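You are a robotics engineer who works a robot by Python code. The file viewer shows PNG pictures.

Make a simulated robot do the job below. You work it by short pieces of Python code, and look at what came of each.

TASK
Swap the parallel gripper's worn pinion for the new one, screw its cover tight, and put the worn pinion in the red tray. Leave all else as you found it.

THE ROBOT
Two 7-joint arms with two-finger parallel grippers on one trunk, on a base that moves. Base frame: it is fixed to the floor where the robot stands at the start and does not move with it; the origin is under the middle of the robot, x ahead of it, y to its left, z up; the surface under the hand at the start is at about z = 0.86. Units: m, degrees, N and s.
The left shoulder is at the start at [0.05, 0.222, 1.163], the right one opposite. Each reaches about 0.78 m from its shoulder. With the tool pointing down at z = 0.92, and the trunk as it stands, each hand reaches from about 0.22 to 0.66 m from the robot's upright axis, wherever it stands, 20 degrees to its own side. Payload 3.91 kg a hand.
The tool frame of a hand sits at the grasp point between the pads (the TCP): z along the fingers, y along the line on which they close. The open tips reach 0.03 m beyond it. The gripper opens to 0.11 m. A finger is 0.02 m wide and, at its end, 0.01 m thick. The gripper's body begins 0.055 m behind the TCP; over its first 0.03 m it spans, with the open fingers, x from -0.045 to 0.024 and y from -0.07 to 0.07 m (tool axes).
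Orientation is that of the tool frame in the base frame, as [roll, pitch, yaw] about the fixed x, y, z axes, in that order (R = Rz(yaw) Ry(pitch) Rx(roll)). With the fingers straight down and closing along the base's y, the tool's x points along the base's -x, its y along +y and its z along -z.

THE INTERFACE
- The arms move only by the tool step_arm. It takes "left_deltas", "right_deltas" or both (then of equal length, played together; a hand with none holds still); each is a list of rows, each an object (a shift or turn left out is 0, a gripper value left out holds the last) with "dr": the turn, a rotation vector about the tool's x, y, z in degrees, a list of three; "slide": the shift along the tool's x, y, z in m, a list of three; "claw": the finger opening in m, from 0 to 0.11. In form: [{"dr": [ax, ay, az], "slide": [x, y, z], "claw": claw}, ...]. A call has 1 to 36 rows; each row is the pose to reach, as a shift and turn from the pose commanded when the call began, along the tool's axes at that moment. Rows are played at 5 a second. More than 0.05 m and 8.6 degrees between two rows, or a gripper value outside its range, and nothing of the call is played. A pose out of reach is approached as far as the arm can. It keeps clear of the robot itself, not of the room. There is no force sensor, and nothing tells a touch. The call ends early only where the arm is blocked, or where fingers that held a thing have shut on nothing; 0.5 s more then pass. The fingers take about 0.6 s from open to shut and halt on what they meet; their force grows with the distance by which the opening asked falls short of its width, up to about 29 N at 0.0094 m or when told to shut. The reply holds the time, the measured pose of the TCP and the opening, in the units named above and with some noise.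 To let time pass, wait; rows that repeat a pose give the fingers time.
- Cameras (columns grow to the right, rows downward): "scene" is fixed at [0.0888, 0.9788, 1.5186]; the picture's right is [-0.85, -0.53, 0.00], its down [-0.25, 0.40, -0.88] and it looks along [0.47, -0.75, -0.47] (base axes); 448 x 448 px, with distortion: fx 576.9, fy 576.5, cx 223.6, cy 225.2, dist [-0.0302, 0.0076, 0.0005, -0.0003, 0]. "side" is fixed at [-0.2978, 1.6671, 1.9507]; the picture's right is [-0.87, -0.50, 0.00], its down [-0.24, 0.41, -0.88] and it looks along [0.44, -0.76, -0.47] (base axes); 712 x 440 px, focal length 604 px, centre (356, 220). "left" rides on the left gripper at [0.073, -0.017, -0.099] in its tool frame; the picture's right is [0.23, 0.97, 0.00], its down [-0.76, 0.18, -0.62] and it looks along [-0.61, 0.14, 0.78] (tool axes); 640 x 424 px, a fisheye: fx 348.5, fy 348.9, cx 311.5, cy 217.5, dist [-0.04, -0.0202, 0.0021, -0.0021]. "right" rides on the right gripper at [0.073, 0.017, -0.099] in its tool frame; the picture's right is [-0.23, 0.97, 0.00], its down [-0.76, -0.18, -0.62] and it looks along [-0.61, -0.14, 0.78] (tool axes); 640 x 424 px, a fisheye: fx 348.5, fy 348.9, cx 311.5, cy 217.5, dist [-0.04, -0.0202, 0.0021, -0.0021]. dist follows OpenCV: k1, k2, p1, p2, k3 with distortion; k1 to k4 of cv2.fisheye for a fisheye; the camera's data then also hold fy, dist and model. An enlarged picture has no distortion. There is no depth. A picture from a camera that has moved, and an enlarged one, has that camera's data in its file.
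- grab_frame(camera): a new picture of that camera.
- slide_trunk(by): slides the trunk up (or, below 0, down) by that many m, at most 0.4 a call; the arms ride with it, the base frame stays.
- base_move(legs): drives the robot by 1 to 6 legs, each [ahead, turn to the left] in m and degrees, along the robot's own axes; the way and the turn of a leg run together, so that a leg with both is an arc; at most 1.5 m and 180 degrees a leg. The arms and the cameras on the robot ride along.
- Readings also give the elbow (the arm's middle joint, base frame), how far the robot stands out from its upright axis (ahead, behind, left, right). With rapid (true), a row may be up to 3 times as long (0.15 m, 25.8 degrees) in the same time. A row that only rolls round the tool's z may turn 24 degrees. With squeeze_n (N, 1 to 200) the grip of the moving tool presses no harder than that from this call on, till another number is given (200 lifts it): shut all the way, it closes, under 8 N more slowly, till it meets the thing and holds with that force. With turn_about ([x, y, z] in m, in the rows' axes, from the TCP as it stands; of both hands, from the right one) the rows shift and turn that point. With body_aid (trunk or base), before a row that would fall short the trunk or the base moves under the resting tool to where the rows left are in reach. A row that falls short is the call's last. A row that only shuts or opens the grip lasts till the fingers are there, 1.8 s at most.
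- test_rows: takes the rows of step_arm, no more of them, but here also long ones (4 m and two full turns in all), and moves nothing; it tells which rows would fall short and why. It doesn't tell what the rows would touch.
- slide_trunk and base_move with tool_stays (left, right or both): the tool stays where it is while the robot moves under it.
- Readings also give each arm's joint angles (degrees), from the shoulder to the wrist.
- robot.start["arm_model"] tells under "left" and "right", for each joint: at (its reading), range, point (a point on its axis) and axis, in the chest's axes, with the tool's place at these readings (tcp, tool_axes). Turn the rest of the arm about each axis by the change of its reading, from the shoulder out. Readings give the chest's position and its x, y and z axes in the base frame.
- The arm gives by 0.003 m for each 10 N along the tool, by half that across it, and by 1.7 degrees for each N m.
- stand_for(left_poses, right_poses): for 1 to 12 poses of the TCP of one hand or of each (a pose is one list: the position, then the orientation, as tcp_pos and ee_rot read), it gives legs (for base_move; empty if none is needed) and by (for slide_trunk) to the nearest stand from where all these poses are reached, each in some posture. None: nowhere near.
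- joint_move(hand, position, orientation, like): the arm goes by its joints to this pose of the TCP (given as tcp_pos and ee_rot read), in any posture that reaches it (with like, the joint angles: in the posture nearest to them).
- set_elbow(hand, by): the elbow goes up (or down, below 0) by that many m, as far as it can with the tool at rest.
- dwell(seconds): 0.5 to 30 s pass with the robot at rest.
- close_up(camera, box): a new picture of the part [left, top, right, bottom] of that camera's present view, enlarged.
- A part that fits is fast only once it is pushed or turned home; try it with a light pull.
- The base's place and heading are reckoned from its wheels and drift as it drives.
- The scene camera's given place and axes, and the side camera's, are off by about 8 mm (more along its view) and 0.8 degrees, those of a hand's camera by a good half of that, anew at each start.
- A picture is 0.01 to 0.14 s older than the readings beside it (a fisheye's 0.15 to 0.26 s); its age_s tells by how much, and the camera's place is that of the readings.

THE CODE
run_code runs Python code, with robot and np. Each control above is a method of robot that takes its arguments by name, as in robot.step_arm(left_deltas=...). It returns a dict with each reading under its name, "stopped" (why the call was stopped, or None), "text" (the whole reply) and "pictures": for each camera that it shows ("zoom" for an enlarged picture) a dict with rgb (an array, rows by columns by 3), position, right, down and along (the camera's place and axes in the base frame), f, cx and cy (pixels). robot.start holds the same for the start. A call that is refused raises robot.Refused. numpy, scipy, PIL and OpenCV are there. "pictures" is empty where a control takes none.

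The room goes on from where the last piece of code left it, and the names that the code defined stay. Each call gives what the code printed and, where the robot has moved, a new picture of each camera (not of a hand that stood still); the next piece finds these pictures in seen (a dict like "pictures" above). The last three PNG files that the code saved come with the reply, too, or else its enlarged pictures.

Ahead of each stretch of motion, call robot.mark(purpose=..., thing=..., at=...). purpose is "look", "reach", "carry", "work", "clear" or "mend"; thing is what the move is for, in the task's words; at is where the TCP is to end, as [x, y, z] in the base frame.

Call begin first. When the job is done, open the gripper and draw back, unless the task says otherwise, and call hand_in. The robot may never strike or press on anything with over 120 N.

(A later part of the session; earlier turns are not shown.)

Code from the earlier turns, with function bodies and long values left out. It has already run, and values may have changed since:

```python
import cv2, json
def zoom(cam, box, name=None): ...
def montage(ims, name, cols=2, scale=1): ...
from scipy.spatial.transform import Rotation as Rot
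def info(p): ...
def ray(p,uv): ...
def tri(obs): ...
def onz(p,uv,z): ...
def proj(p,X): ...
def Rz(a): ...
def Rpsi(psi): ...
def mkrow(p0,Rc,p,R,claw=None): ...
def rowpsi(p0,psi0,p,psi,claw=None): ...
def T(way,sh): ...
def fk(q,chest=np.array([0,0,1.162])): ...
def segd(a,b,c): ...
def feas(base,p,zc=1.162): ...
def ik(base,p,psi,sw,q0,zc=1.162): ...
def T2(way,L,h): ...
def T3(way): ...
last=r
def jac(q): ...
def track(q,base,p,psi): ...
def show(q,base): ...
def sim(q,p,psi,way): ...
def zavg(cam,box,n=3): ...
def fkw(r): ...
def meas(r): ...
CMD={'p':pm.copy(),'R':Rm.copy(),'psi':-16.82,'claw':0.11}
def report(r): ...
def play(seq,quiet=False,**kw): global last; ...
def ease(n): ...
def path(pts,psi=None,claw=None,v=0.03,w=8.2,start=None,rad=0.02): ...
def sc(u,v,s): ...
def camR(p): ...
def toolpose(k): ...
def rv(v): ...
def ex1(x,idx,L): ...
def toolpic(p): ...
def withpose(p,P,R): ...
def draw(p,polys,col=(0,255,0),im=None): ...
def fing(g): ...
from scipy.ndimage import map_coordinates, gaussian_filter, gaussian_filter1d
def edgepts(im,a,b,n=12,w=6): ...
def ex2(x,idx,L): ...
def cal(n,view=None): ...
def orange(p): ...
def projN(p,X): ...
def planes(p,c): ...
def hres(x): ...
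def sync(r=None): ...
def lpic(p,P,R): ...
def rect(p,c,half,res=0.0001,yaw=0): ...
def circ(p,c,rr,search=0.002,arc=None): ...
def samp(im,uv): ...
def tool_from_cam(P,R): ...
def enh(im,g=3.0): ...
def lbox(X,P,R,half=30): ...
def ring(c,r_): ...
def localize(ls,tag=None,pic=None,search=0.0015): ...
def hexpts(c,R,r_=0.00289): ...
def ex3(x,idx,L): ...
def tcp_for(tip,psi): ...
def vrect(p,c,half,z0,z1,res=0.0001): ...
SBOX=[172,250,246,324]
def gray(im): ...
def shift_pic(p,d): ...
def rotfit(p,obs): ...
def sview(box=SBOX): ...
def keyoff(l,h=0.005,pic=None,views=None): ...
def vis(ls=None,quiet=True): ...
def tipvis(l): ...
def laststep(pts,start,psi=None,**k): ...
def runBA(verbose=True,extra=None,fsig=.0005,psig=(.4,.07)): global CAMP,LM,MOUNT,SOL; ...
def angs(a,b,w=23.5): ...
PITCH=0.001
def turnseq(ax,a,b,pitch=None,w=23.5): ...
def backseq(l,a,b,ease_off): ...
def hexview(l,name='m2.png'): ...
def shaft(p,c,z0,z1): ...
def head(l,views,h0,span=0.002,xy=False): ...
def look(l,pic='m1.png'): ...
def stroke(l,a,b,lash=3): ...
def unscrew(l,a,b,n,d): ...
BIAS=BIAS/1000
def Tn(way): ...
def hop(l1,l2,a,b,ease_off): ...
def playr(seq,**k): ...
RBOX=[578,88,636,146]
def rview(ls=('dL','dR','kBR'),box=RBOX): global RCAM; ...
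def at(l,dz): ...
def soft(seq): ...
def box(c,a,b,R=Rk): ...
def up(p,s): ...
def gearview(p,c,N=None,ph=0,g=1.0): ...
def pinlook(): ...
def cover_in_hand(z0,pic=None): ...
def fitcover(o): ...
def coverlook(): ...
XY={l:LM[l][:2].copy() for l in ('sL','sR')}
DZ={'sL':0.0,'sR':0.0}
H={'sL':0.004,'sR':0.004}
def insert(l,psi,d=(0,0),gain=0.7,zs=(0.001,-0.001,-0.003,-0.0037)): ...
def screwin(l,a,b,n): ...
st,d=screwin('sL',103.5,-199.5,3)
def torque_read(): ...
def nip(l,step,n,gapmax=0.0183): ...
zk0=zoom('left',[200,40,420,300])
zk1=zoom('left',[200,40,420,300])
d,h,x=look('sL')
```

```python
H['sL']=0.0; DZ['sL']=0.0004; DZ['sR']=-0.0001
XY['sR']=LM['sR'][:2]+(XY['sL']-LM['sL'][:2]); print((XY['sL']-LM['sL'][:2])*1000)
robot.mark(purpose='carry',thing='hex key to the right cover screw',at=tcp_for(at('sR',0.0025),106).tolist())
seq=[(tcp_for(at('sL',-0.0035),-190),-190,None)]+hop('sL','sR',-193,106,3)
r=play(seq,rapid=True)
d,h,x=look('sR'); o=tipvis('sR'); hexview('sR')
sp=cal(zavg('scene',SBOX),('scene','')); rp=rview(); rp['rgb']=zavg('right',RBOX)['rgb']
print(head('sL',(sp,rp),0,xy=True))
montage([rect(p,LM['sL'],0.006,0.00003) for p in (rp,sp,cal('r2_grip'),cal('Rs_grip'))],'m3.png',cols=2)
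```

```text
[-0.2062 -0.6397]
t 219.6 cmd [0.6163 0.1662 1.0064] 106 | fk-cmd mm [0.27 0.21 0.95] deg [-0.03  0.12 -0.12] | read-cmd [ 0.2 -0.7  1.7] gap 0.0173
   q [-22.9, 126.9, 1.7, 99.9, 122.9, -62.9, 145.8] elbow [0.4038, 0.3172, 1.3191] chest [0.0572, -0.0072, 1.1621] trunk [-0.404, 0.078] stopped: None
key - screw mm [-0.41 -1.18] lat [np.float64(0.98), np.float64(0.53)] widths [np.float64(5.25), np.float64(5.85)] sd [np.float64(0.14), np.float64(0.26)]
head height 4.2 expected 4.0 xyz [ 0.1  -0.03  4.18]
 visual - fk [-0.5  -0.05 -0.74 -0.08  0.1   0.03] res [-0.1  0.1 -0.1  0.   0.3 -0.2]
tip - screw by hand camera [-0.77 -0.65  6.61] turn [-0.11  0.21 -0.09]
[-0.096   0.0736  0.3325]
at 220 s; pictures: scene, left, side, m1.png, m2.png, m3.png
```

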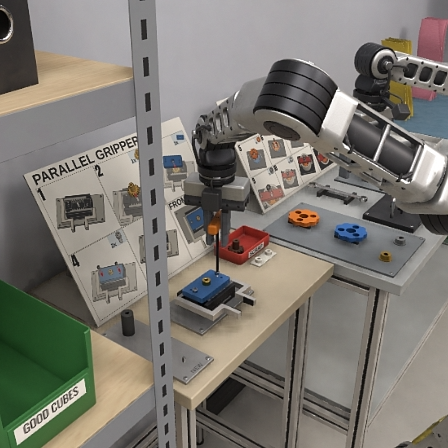

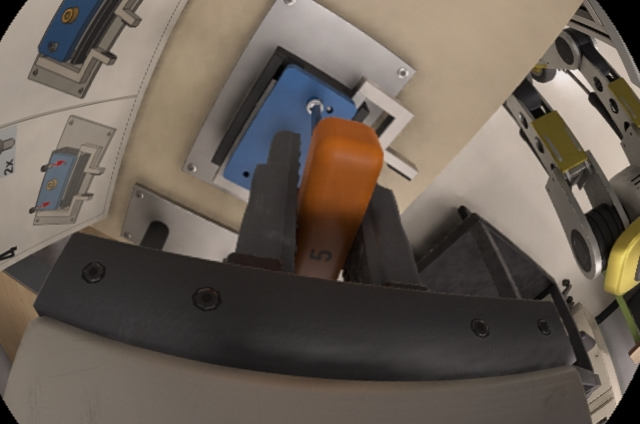

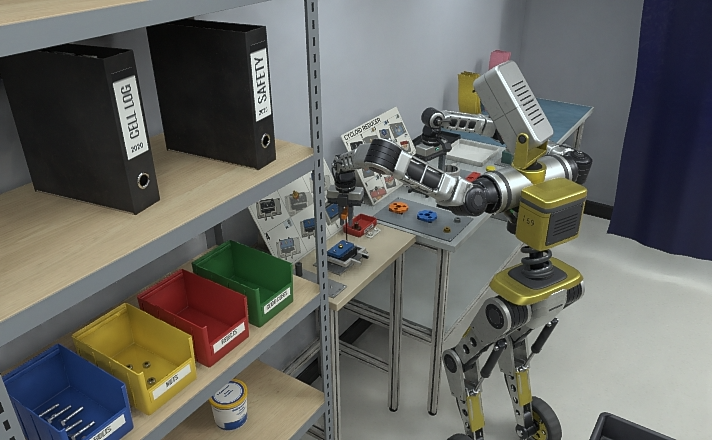

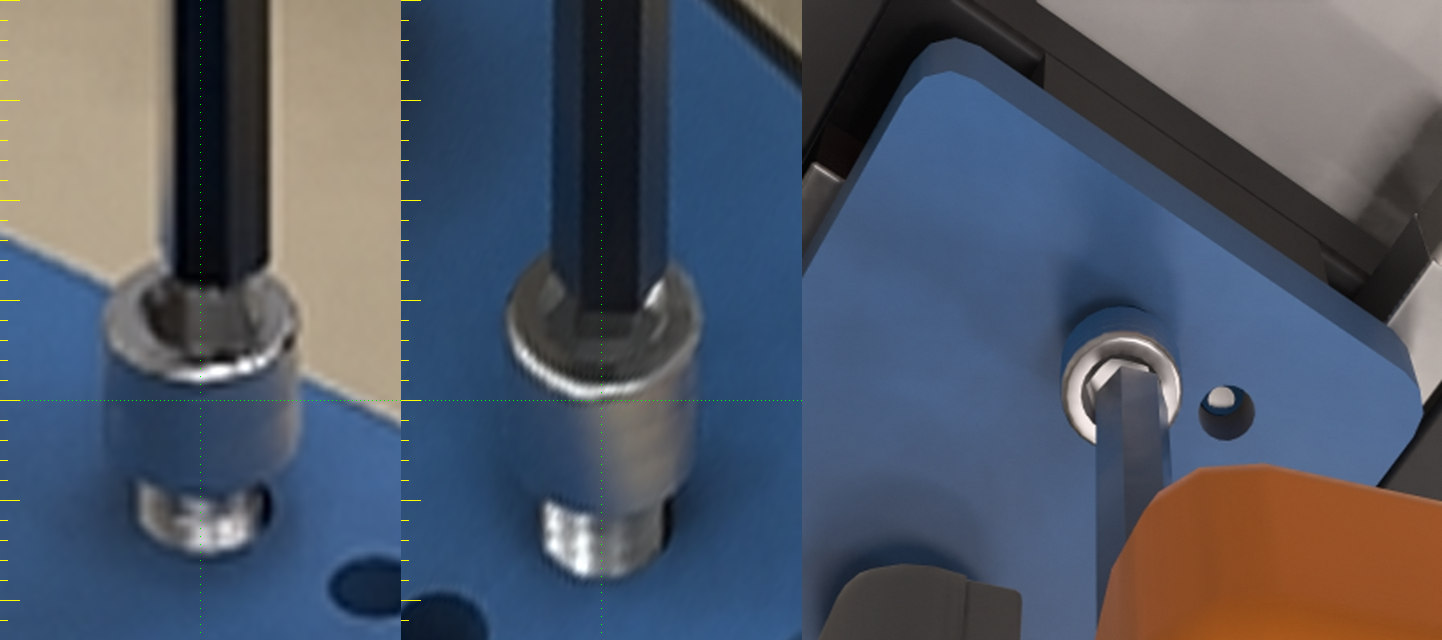

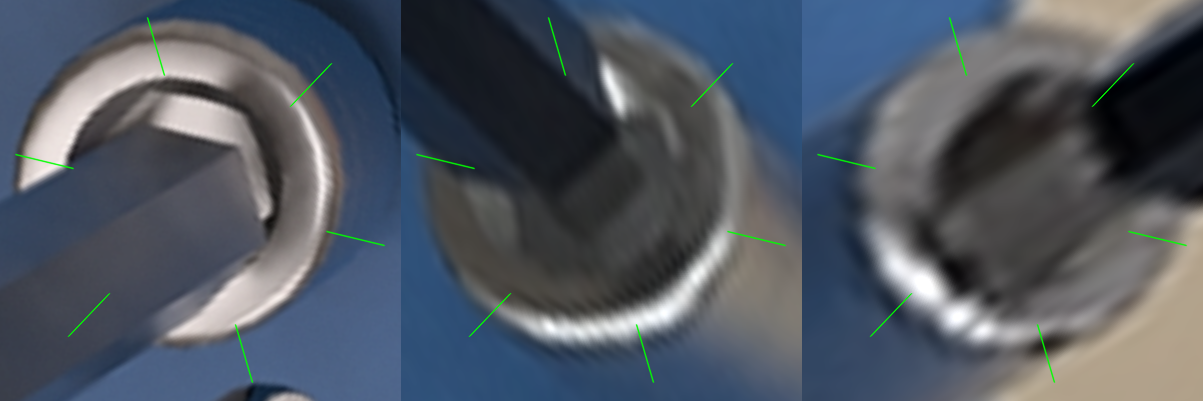

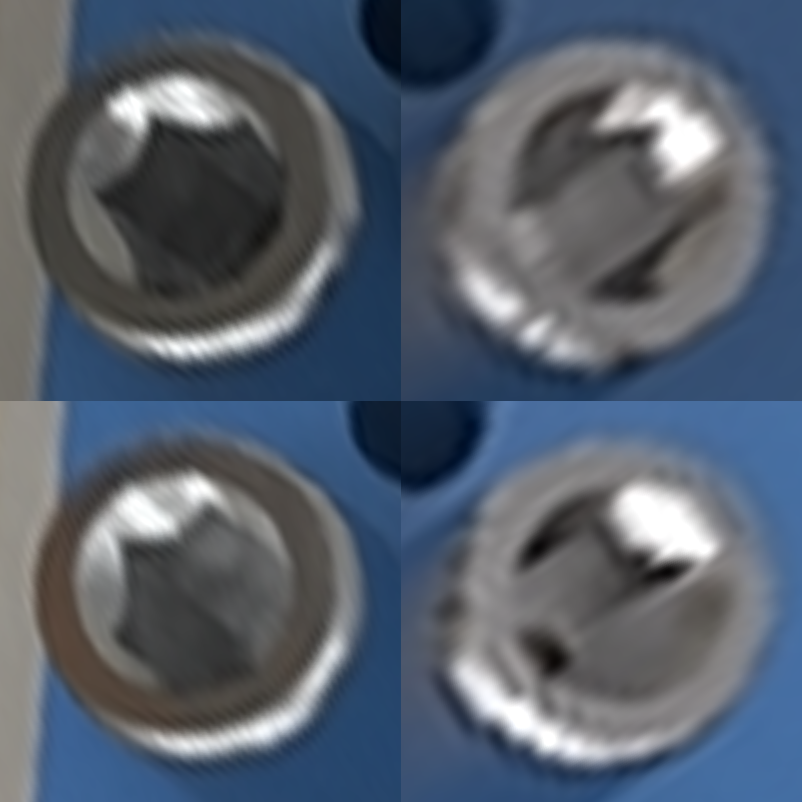

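```python
robot.mark(purpose='work',thing='screw in the right cover screw',at=tcp_for(np.r_[LM['sR'][:2],LM['sR'][2]-0.0037],-191).tolist())
st='notin'
if insert('sR',106,np.array([-0.00055,-0.0008]),0.9,(0.0016,0.0,-0.0017,-0.003,-0.0037)):
    o=tipvis('sR')
    if o[2]<2.0 and stroke('sR',106,-197):
        h=head('sR',[sview()],H['sR'])[2]-0.2; print('height',h,H['sR']); st='first'
        if abs(h-H['sR']*1000)<0.25:
            st,d=screwin('sR',106,-197,3)
            if st=='ok': play(backseq('sR',-197,106,2))
print(st); d,h,x=look('sR')
```

```text
insert: fk-cmd [-0.55 -0.07  1.03] gap 0.0173
 visual - fk [ 0.24  0.29 -0.28 -0.04  0.02 -0.01] res [-0.   0.1 -0.6  0.2  0.5 -0.3]
tip - screw by hand camera [-0.45  0.18  0.95] turn [-0.08  0.27 -0.17]
turn: fk-cmd [-0.5  -0.33  1.77] [-0.09  0.1  -0.1 ] gap 0.0173 q [-34.1, 108.0, 27.9, 100.2, 103.6, -80.2, -148.8]
height 3.2066666666666683 0.0031666666666666666
key - screw mm [ 0.85 -0.41] lat [np.float64(-0.5), np.float64(0.9)] widths [np.float64(5.5), np.float64(5.8)] sd [np.float64(0.15), np.float64(0.18)]
head height 3.41 expected 3.17 xyz [ 0.11 -0.03  3.39]
insert: fk-cmd [0.15 0.25 0.34] gap 0.0173
turn: fk-cmd [ 0.05 -0.02  1.13] [-0.04 -0.08 -0.41] gap 0.0173 q [-34.0, 107.9, 27.6, 100.4, 103.3, -79.9, -149.0]
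  -> height 2.37 expected 2.33
key - screw mm [-0.41  0.04] lat [np.float64(0.33), np.float64(-0.32)] widths [np.float64(5.25), np.float64(5.85)] sd [np.float64(0.11), np.float64(0.18)]
head height 2.57 expected 2.33 xyz [ 0.04 -0.08  2.55]
insert: fk-cmd [-0.09 -0.11  0.64] gap 0.0173
turn: fk-cmd [-0.16 -0.5   0.96] [ 0.03 -0.14 -0.31] gap 0.0173 q [-34.4, 107.9, 27.9, 100.5, 103.1, -79.8, -148.7]
  -> height 1.54 expected 1.5
key - screw mm [-0.53 -0.23] lat [np.float64(0.57), np.float64(-0.22)] widths [np.float64(5.25), np.float64(5.85)] sd [np.float64(0.1), np.float64(0.25)]
head height 1.74 expected 1.5 xyz [ 0.07 -0.07  1.71]
insert: fk-cmd [-0.42 -0.47  0.7 ] gap 0.0173
turn: fk-cmd [-0.09  0.22  0.48] [-0.19  0.35  0.03] gap 0.0173 q [-34.8, 107.9, 28.0, 100.0, 103.6, -79.8, -148.9]
  -> height 0.71 expected 0.67
t 253.3 cmd [0.6165 0.1669 1.0026] 106 | fk-cmd mm [-0.68 -0.   -0.78] deg [-0.07  0.02 -0.27] | read-cmd [ 0.3  0.9 -0.5] gap 0.0173
   q [-23.4, 125.6, 2.4, 100.3, 121.2, -62.9, 146.6] elbow [0.4074, 0.324, 1.3142] chest [0.057, -0.0089, 1.1635] trunk [-0.404, 0.078] stopped: None
ok
key - screw mm [-0.27 -0.1 ] lat [np.float64(0.28), np.float64(-0.13)] widths [np.float64(5.25), np.float64(5.85)] sd [np.float64(0.12), np.float64(0.17)]
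head height 0.91 expected 0.67 xyz [ 0.05 -0.06  0.88]
at 253 s; pictures: scene, left, side, m1.png
```

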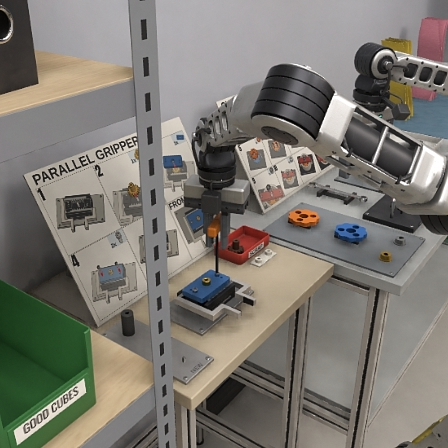

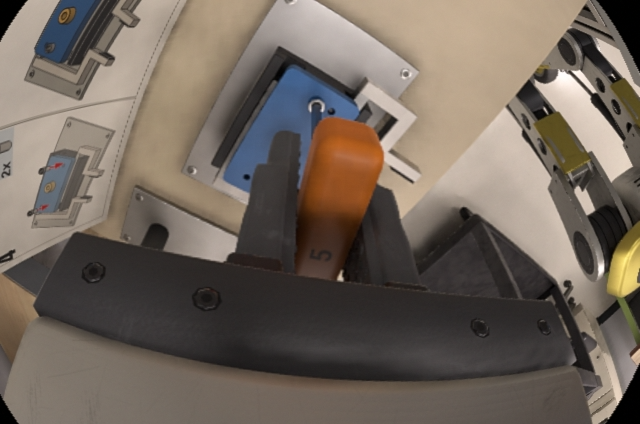

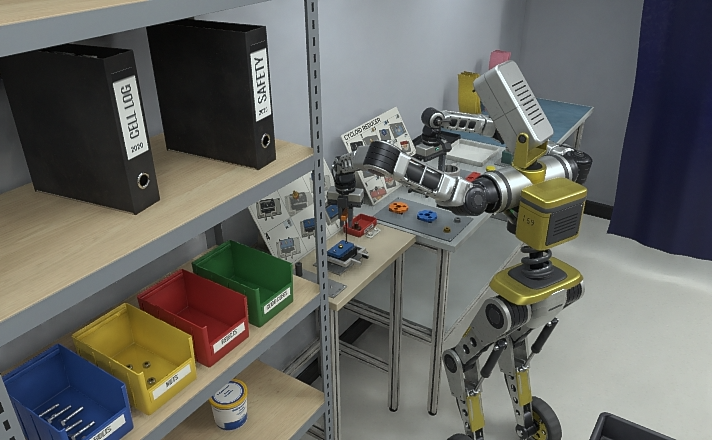

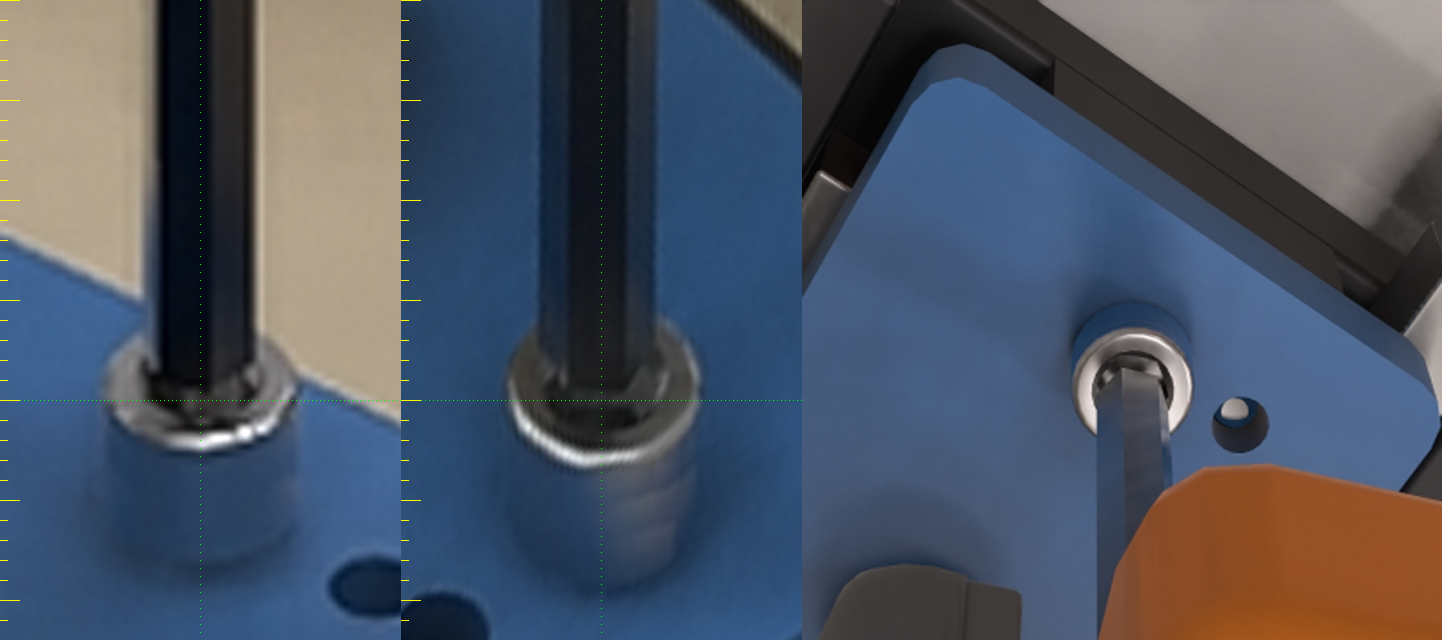

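```python
if insert('sR',106,d-BIAS,0.55):
    ax=at('sR',-0.0037); t=list(angs(106,-142))+[-149,-156,-163,-170,-176,-181]
    r=play([(tcp_for(ax+[0,0,max(a-106,-243)/360*PITCH],a),a,None) for a in t],quiet=True); H['sR']=0.0
    lag,g=torque_read()
    if lag<1.0: nip('sR',6,2,0.0178)
d,h,x=look('sR')
Pt,Rt=vis(); p=lpic(zavg('left',lbox(LM['sL'],Pt,Rt)),Pt,Rt); montage([enh(rect(p,LM['sL'],0.006,0.00002),1.2)],'m2.png',cols=1)
```

```text
insert: fk-cmd [-0.32 -0.05  0.75] gap 0.0173
psi -181 lag [0.05 0.03 0.67] fk-cmd [-0.34 -0.06 -0.02] gap 0.0173 None
psi -187 lag [ 0.11 -0.04  0.44] fk-cmd [-0.51 -0.09 -0.03] gap 0.0173 None
psi -193 lag [ 0.1  -0.07  0.93] fk-cmd [-0.47 -0.01  0.09] gap 0.0173 None
key - screw mm [ 0.1  -0.11] lat [np.float64(-0.02), np.float64(0.15)] widths [np.float64(5.65), np.float64(5.8)] sd [np.float64(0.0), np.float64(0.2)]
head height 0.2 expected 0 xyz [ 0.1  -0.07  0.16]
 visual - fk [ 0.15 -0.41  0.66  0.02 -0.03  1.16] res [  5.3   1.6   0.5   3.5   0.2  -8.4 -31.  -23.3  -0.8   0.6]
at 259 s; pictures: scene, left, side, m1.png, m2.png
```

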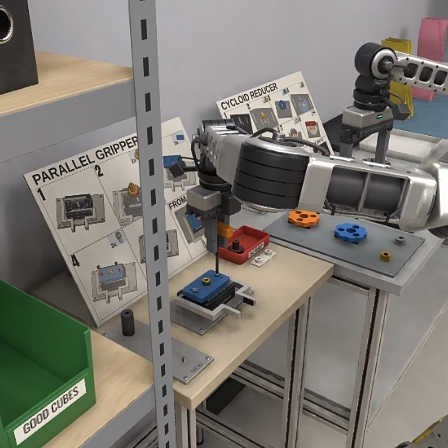

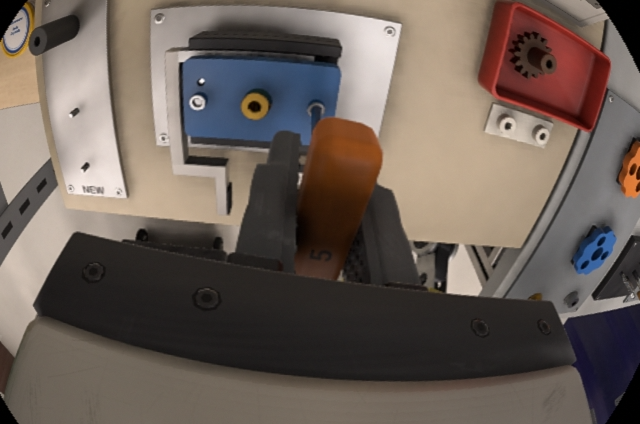

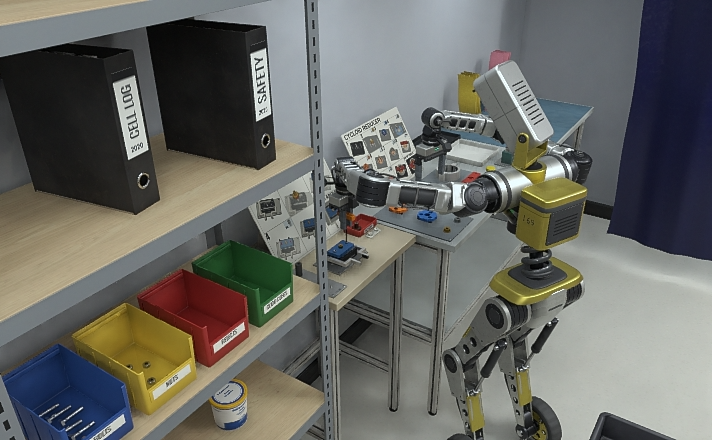

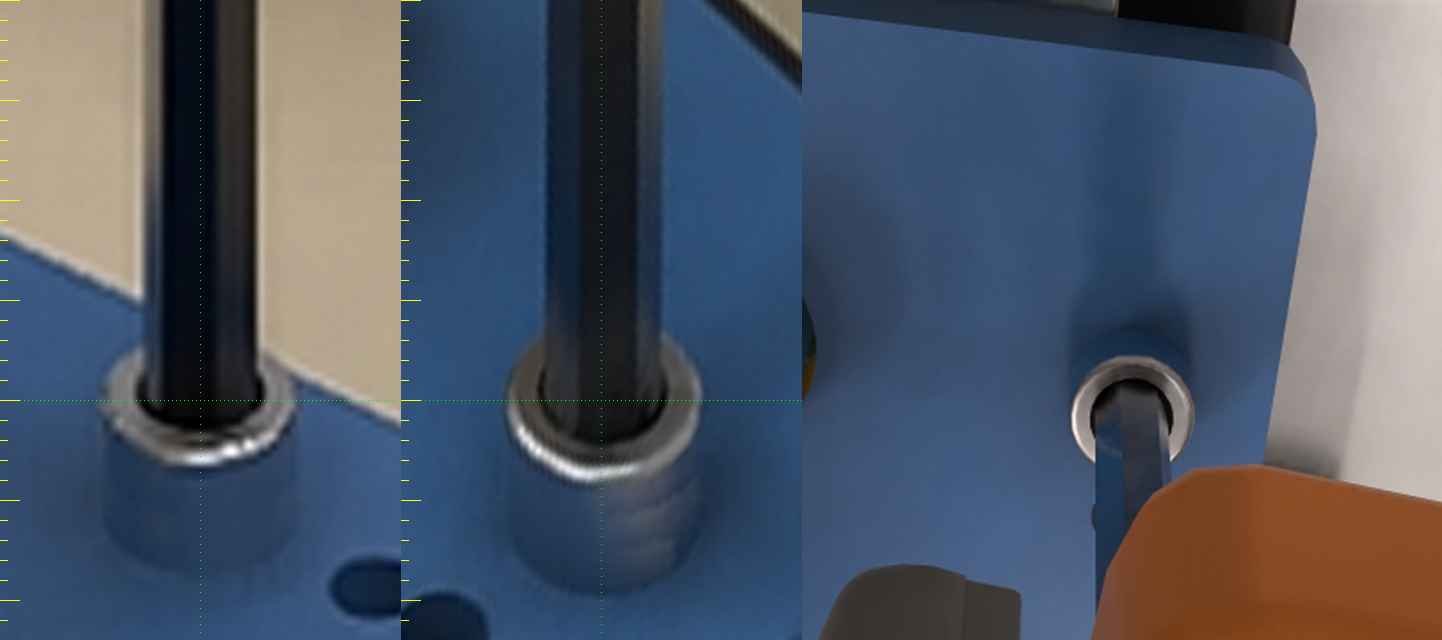

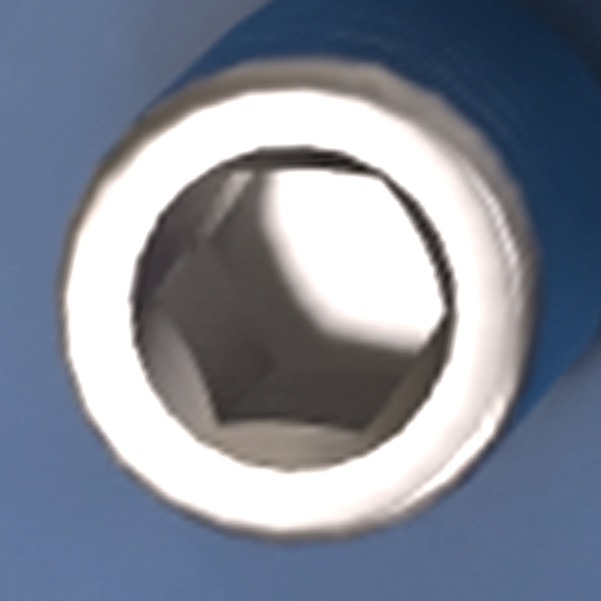

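```python
def closehead(l):
    P,R=meas(last); p=lpic(zavg('left',[288,80,344,136],5),P,R); uv,c,rr,sco=circ(p,LM[l],[0.0033],0.002,arc=(CMD['psi']+180-100,CMD['psi']+180+125))
    im=rect(p,c,0.006,0.000015); return (255*(im/255.)**0.6).astype(np.uint8)
CH0=closehead('sR'); montage([CH0],'m1.png',cols=1)
```

```text
at 259 s; pictures: m1.png
```

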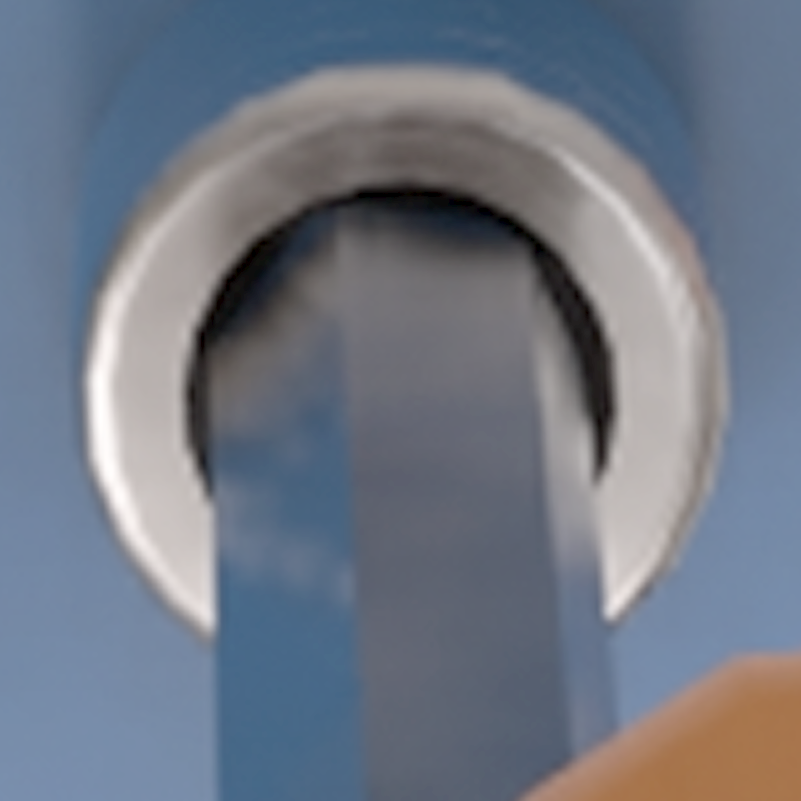

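```python
def nipsoft(l,step):
    a=CMD['psi']-step
    play([(tcp_for(at(l,-0.0042),x),x,None) for x in (a+0.3,a)],quiet=True); return torque_read()
def facets(im):
    g=im.astype(float); b=((g[...,2]-g[...,0])/(g[...,2]+g[...,0]))[...,None]; th=np.radians(np.arange(-120,110,1.0)); rr=np.arange(290,365,0.5); R_=[]
    for t in th:
        pr=samp(b,np.c_[400-rr*np.sin(t),400-rr*np.cos(t)])[:,0]; R_.append(rr[np.argmax(gaussian_filter1d(pr,6,order=1))])
    R_=np.array(R_); R_=np.clip(R_-gaussian_filter1d(R_,12),-6,6); out=[]
    for N in (12,14,16,18,20,24): z=(R_*np.exp(1j*N*th)).mean(); out.append((N,round(abs(z),2),round(float(np.degrees(np.angle(z))/N),1)))
    return [(a,float(b),c) for a,b,c in out]
print(facets(CH0))
zk0=zoom('left',[200,40,420,300]); ims=[CH0]
for i in range(2):
    lag,g=nipsoft('sR',6); ims.append(closehead('sR')); print(facets(ims[-1]))
    if lag>1.8 or g>0.0177: break
montage(ims,'m1.png',cols=3,scale=0.7); montage([zk0['rgb'],zoom('left',[200,40,420,300])['rgb']],'m2.png')
```

```text
code82:6: RuntimeWarning: invalid value encountered in divide
  g=im.astype(float); b=((g[...,2]-g[...,0])/(g[...,2]+g[...,0]))[...,None]; th=np.radians(np.arange(-120,110,1.0)); rr=np.arange(290,365,0.5); R_=[]
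[(12, 0.35, 14.3), (14, 0.17, -9.0), (16, 0.51, 9.0), (18, 0.11, -6.2), (20, 0.09, 6.9), (24, 0.52, -2.1)]
psi -199 lag [-0.2  -0.28  0.82] fk-cmd [-0.6   0.21  1.09] gap 0.0176 None
[(12, 0.29, 8.4), (14, 0.14, 5.8), (16, 0.29, 4.0), (18, 0.12, -1.9), (20, 0.08, 0.4), (24, 0.45, 7.1)]
psi -205 lag [ 0.03 -0.2   0.78] fk-cmd [-0.17 -0.19  1.35] gap 0.0176 None
[(12, 0.23, -1.9), (14, 0.16, 0.1), (16, 0.3, -2.1), (18, 0.12, -8.0), (20, 0.28, -4.0), (24, 0.39, 1.0)]
at 261 s; pictures: scene, left, side, m1.png, m2.png
```

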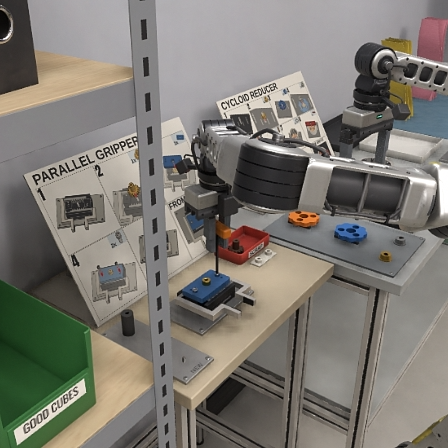

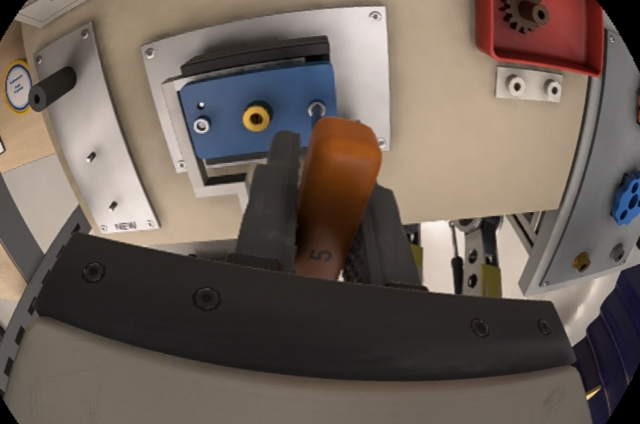

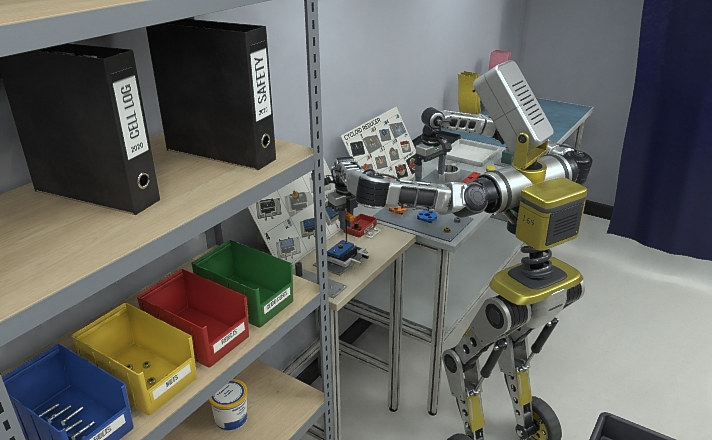

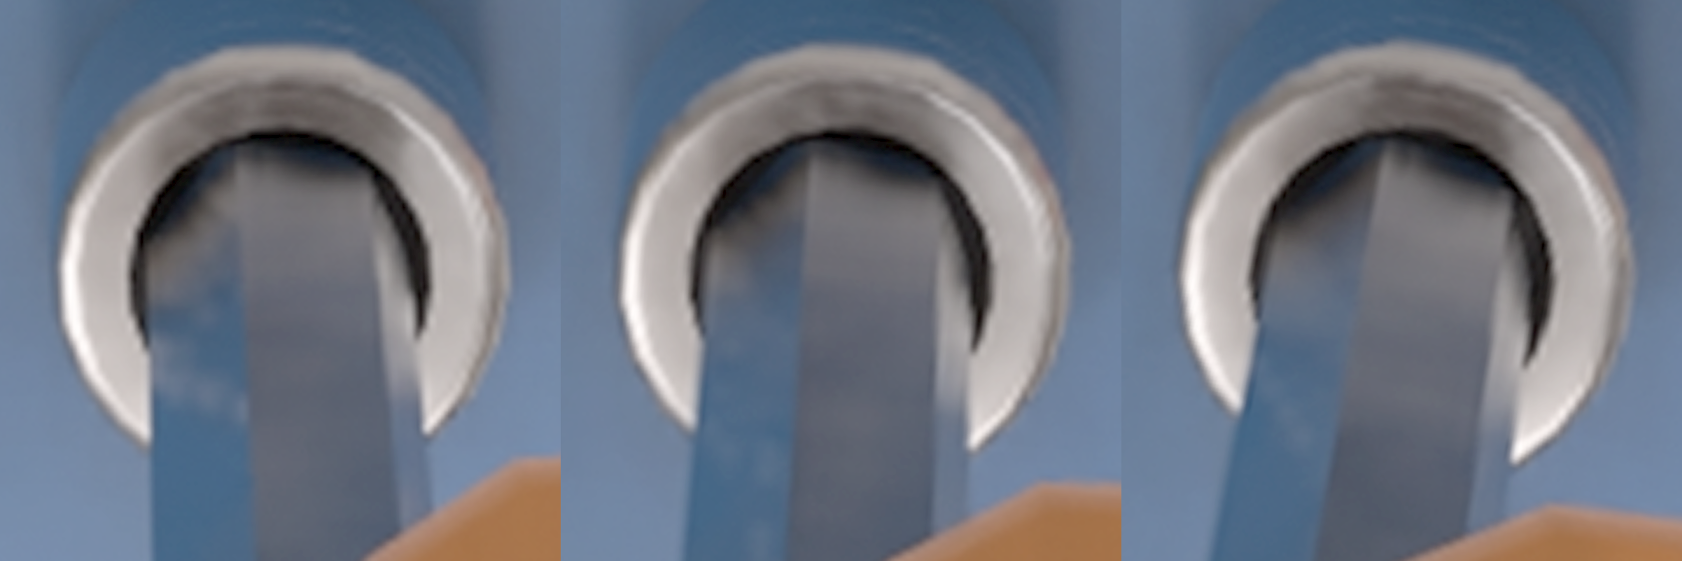

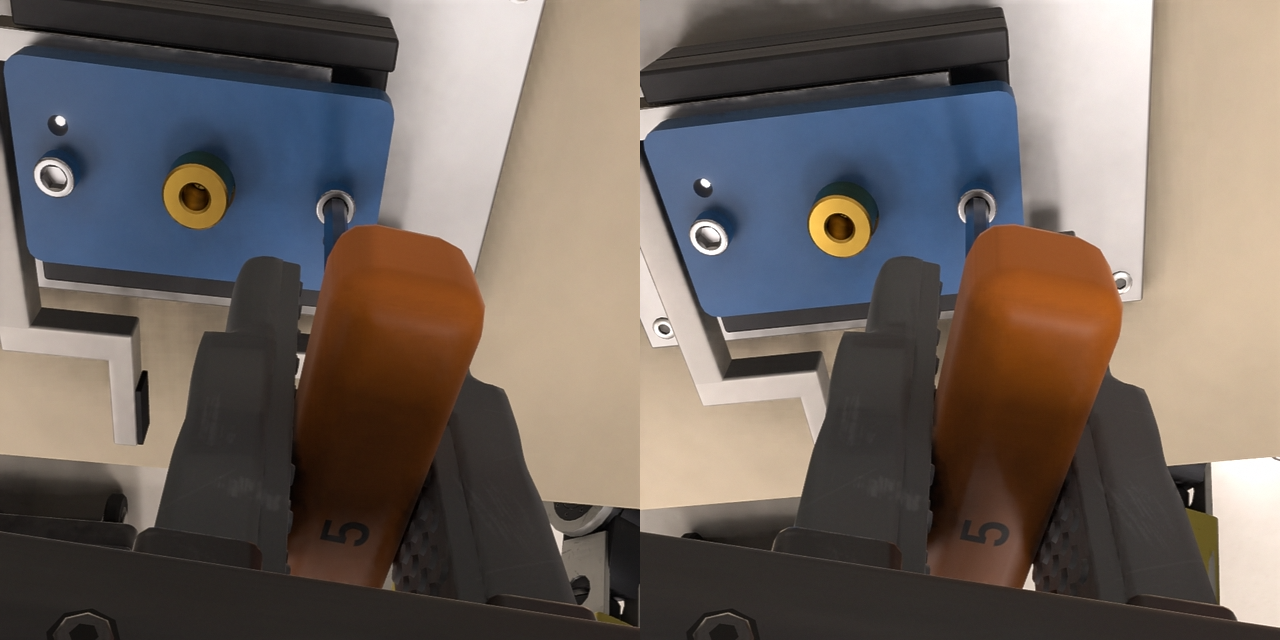

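```python
def twist():
    p=toolpic(zoom('left',[290,100,400,210])); c=orange(p)
    im=p['rgb'].astype(float); m=(im[...,0]-im[...,2])/(im[...,0]+im[...,2]+1)
    z=zoom('left',[200,40,420,300]); g=gray(z['rgb']); f=z['rgb'].astype(float); s=gaussian_filter((f[...,0]-f[...,2])/(f[...,0]+f[...,2]+1),1)
    def edge(v,u0,u1,sg):
        pr=s[v-3:v+4,u0:u1].mean(0); d=np.clip(sg*np.diff(pr),0,None)**3; return u0+0.5+(d*np.arange(len(d))).sum()/d.sum()
    return z,round(float(edge(320,470,497,-1)),1),round(float(edge(300,305,328,1)),1)
print(twist()[1:],last['left_joint angles'])
lag,g=nipsoft('sR',8); im=closehead('sR'); print(facets(im)); z,*tw=twist(); print(tw,last['left_joint angles'])
montage([cv2.resize(im,(640,640)),z['rgb']],'m1.png')
```

```text
(480.5, 316.3) [-34.7, 107.8, 28.0, 100.5, 102.9, -79.6, -155.6]
psi -213 lag [ 0.07 -0.14  1.37] fk-cmd [-0.39  0.06  0.86] gap 0.0177 None
[(12, 0.28, -5.1), (14, 0.12, -5.8), (16, 0.24, -10.9), (18, 0.22, -8.8), (20, 0.13, 0.5), (24, 0.5, -6.8)]
[479.9, 315.4] [-34.9, 107.7, 28.2, 100.5, 102.8, -79.7, -163.0]
at 261 s; pictures: scene, left, side, m1.png
```

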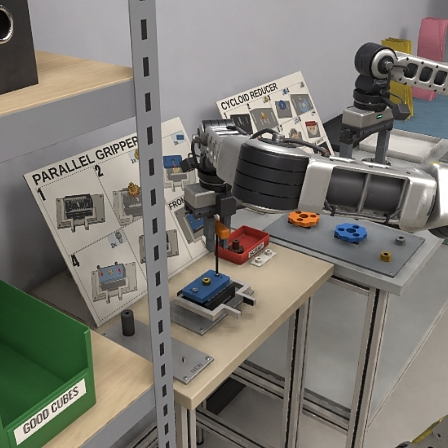

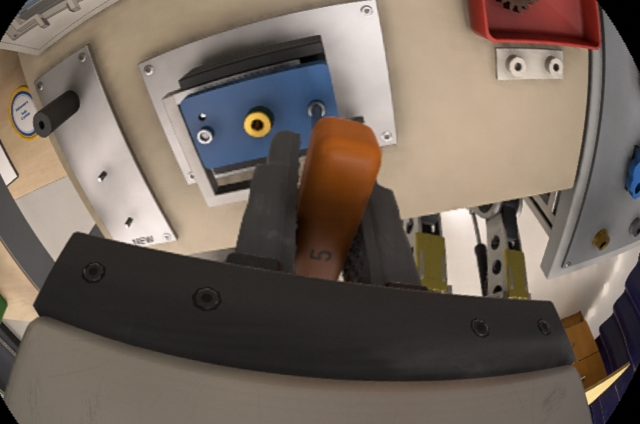

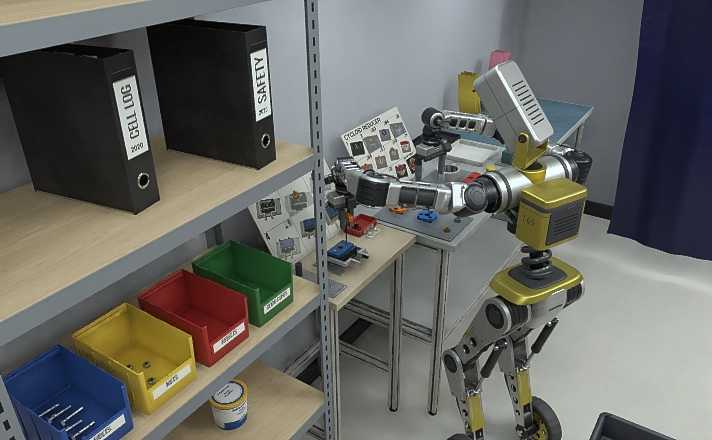

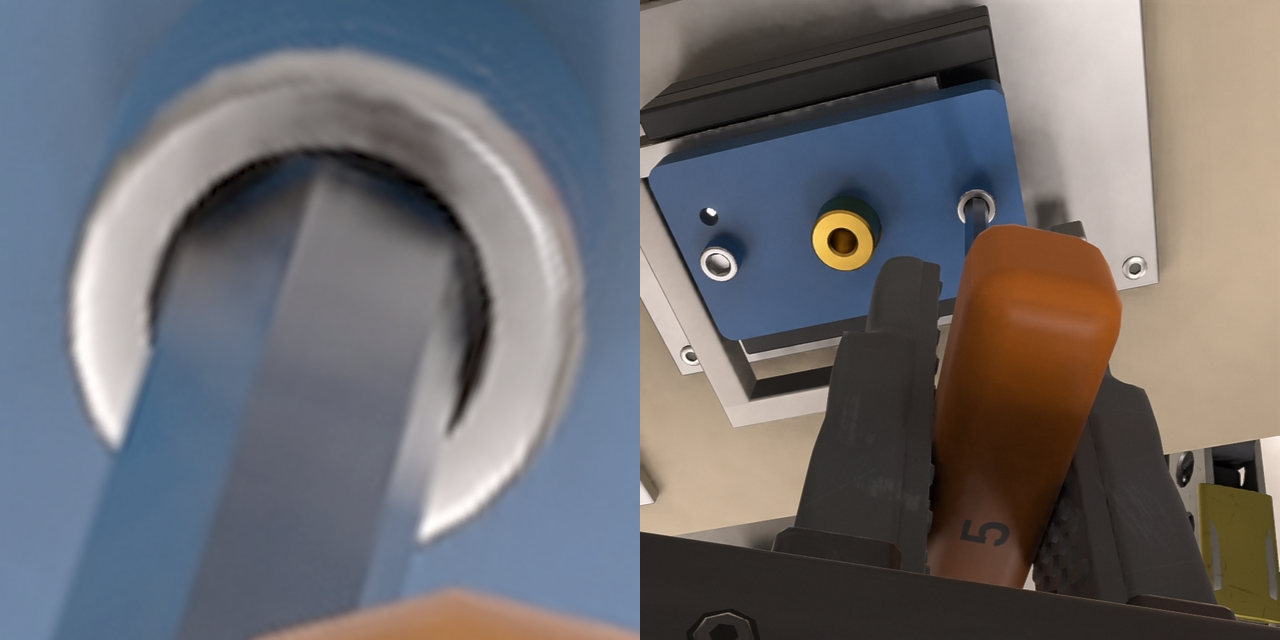

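```python
seq=[(tcp_for(at('sR',-0.0037),-207),-207,None)]+backseq('sR',-213,-143,8)
r=play(seq); print(twist()[1:])
d,h,x=look('sR'); hexview('sR')
P,R=meas(last); p=lpic(zavg('left',[285,75,345,135],3),P,R); montage([rect(p,LM['sR'],0.006,0.000015)],'m3.png',cols=1)
```

```text
t 263.3 cmd [0.6159 0.1668 1.0019] -143 | fk-cmd mm [-0.97  0.11  0.46] deg [-0.02 -0.07 -0.13] | read-cmd [-0.6 -0.3  0.9] gap 0.017
   q [-31.7, 109.0, 24.8, 100.6, 104.5, -79.1, -94.9] elbow [0.4131, 0.3651, 1.2401] chest [0.0567, -0.0084, 1.1612] trunk [-0.404, 0.078] stopped: None
(483.6, 318.8)
key - screw mm [-0.27  0.05] lat [np.float64(0.2), np.float64(-0.22)] widths [np.float64(5.15), np.float64(5.75)] sd [np.float64(0.02), np.float64(0.15)]
head height 0.2 expected 0 xyz [ 0.06 -0.05  0.18]
at 263 s; pictures: scene, left, side, m1.png, m2.png, m3.png
```

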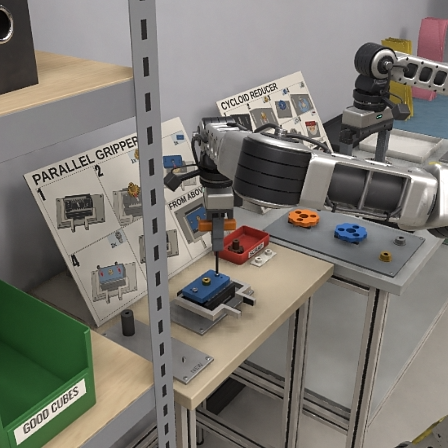

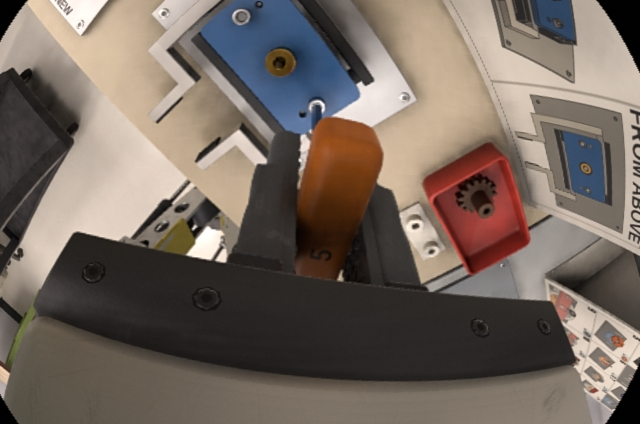

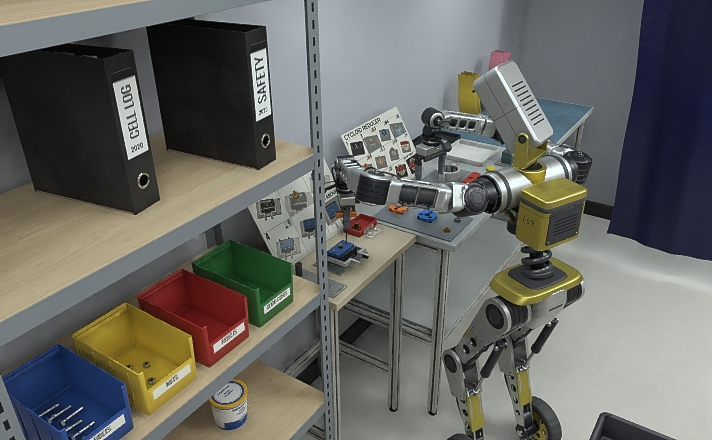

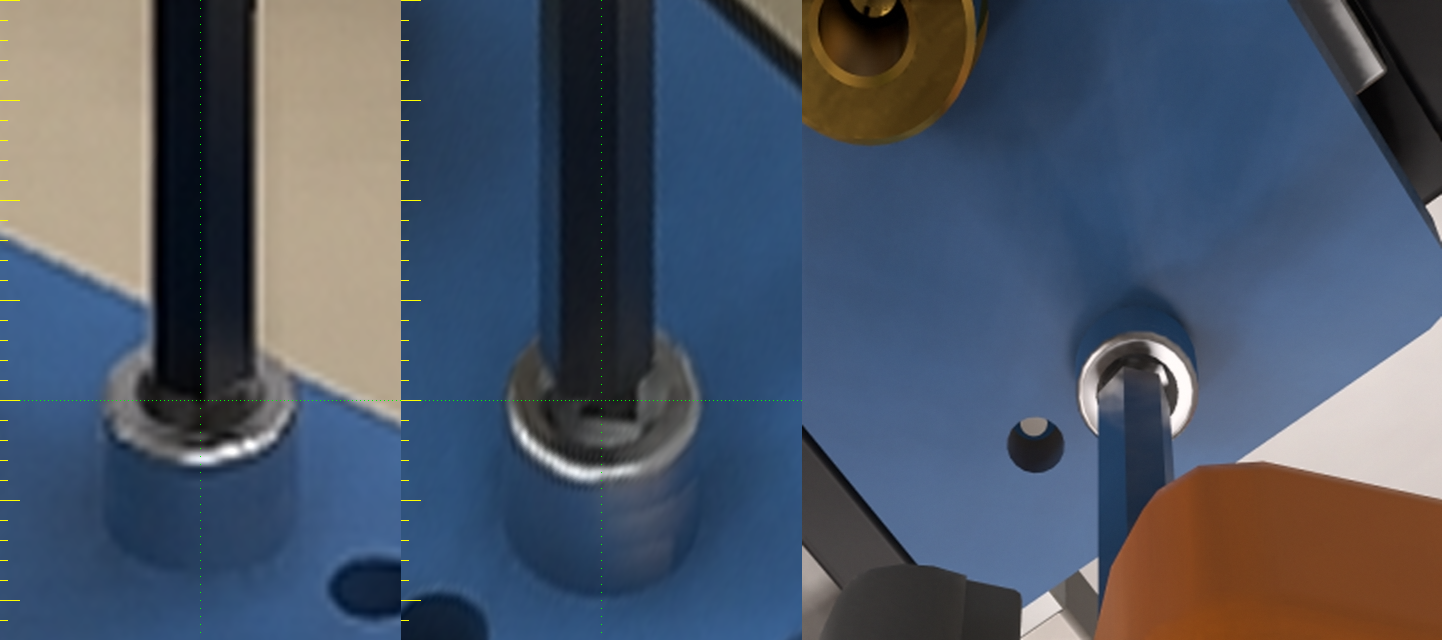

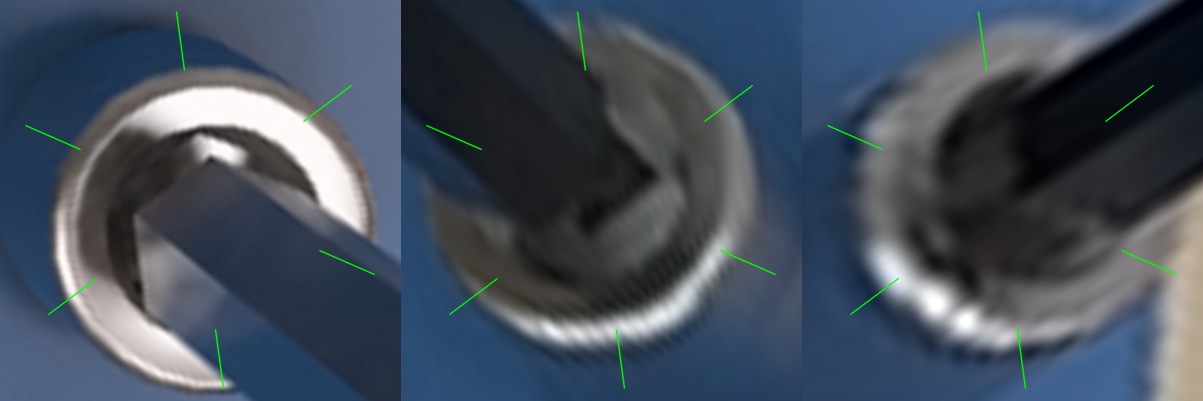

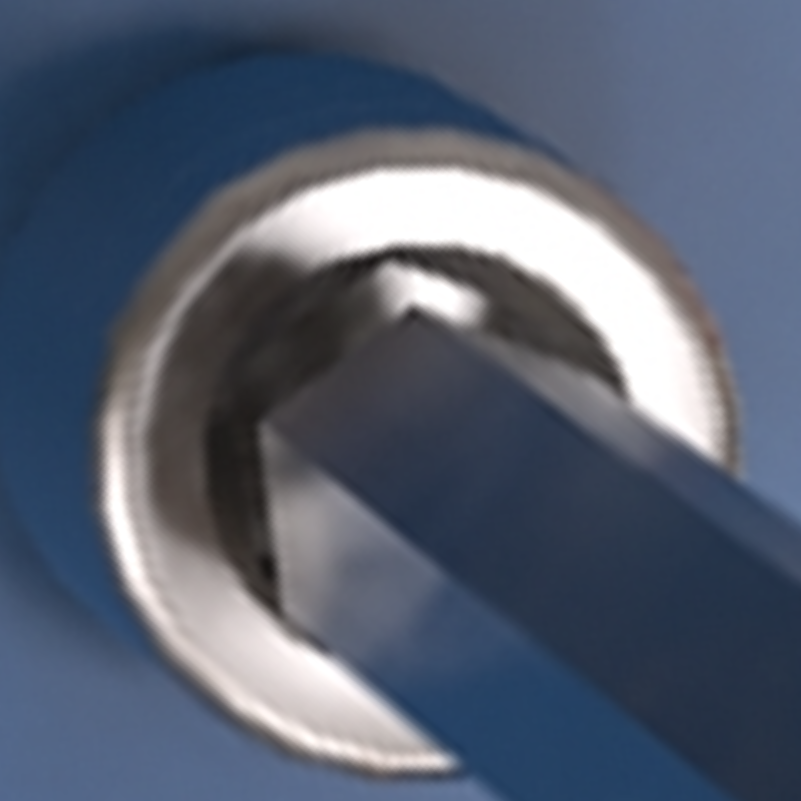

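```python
if insert('sR',-143,d-BIAS,0.55):
    o=tipvis('sR')
    if o[2]<-2.2:
        lag,g=nipsoft('sR',17); print(twist()[1:],facets(closehead('sR'))[-1])
        for i in range(3):
            if lag>2.1 or g>0.0185: break
            lag,g=nipsoft('sR',7); print(twist()[1:],facets(closehead('sR'))[-1])
montage([cv2.resize(closehead('sR'),(640,640)),twist()[0]['rgb']],'m1.png')
```

```text
insert: fk-cmd [-0.62  0.08  1.99] gap 0.017
 visual - fk [ 0.14 -0.03  0.08  0.09  0.    0.01] res [-0.1 -0.  -0.2 -0.4  0.1 -0.2  0.3  0.5]
tip - screw by hand camera [-0.05 -0.12 -1.72] turn [ 0.05 -0.21 -0.22]
at 264 s; pictures: scene, left, side, m1.png
```

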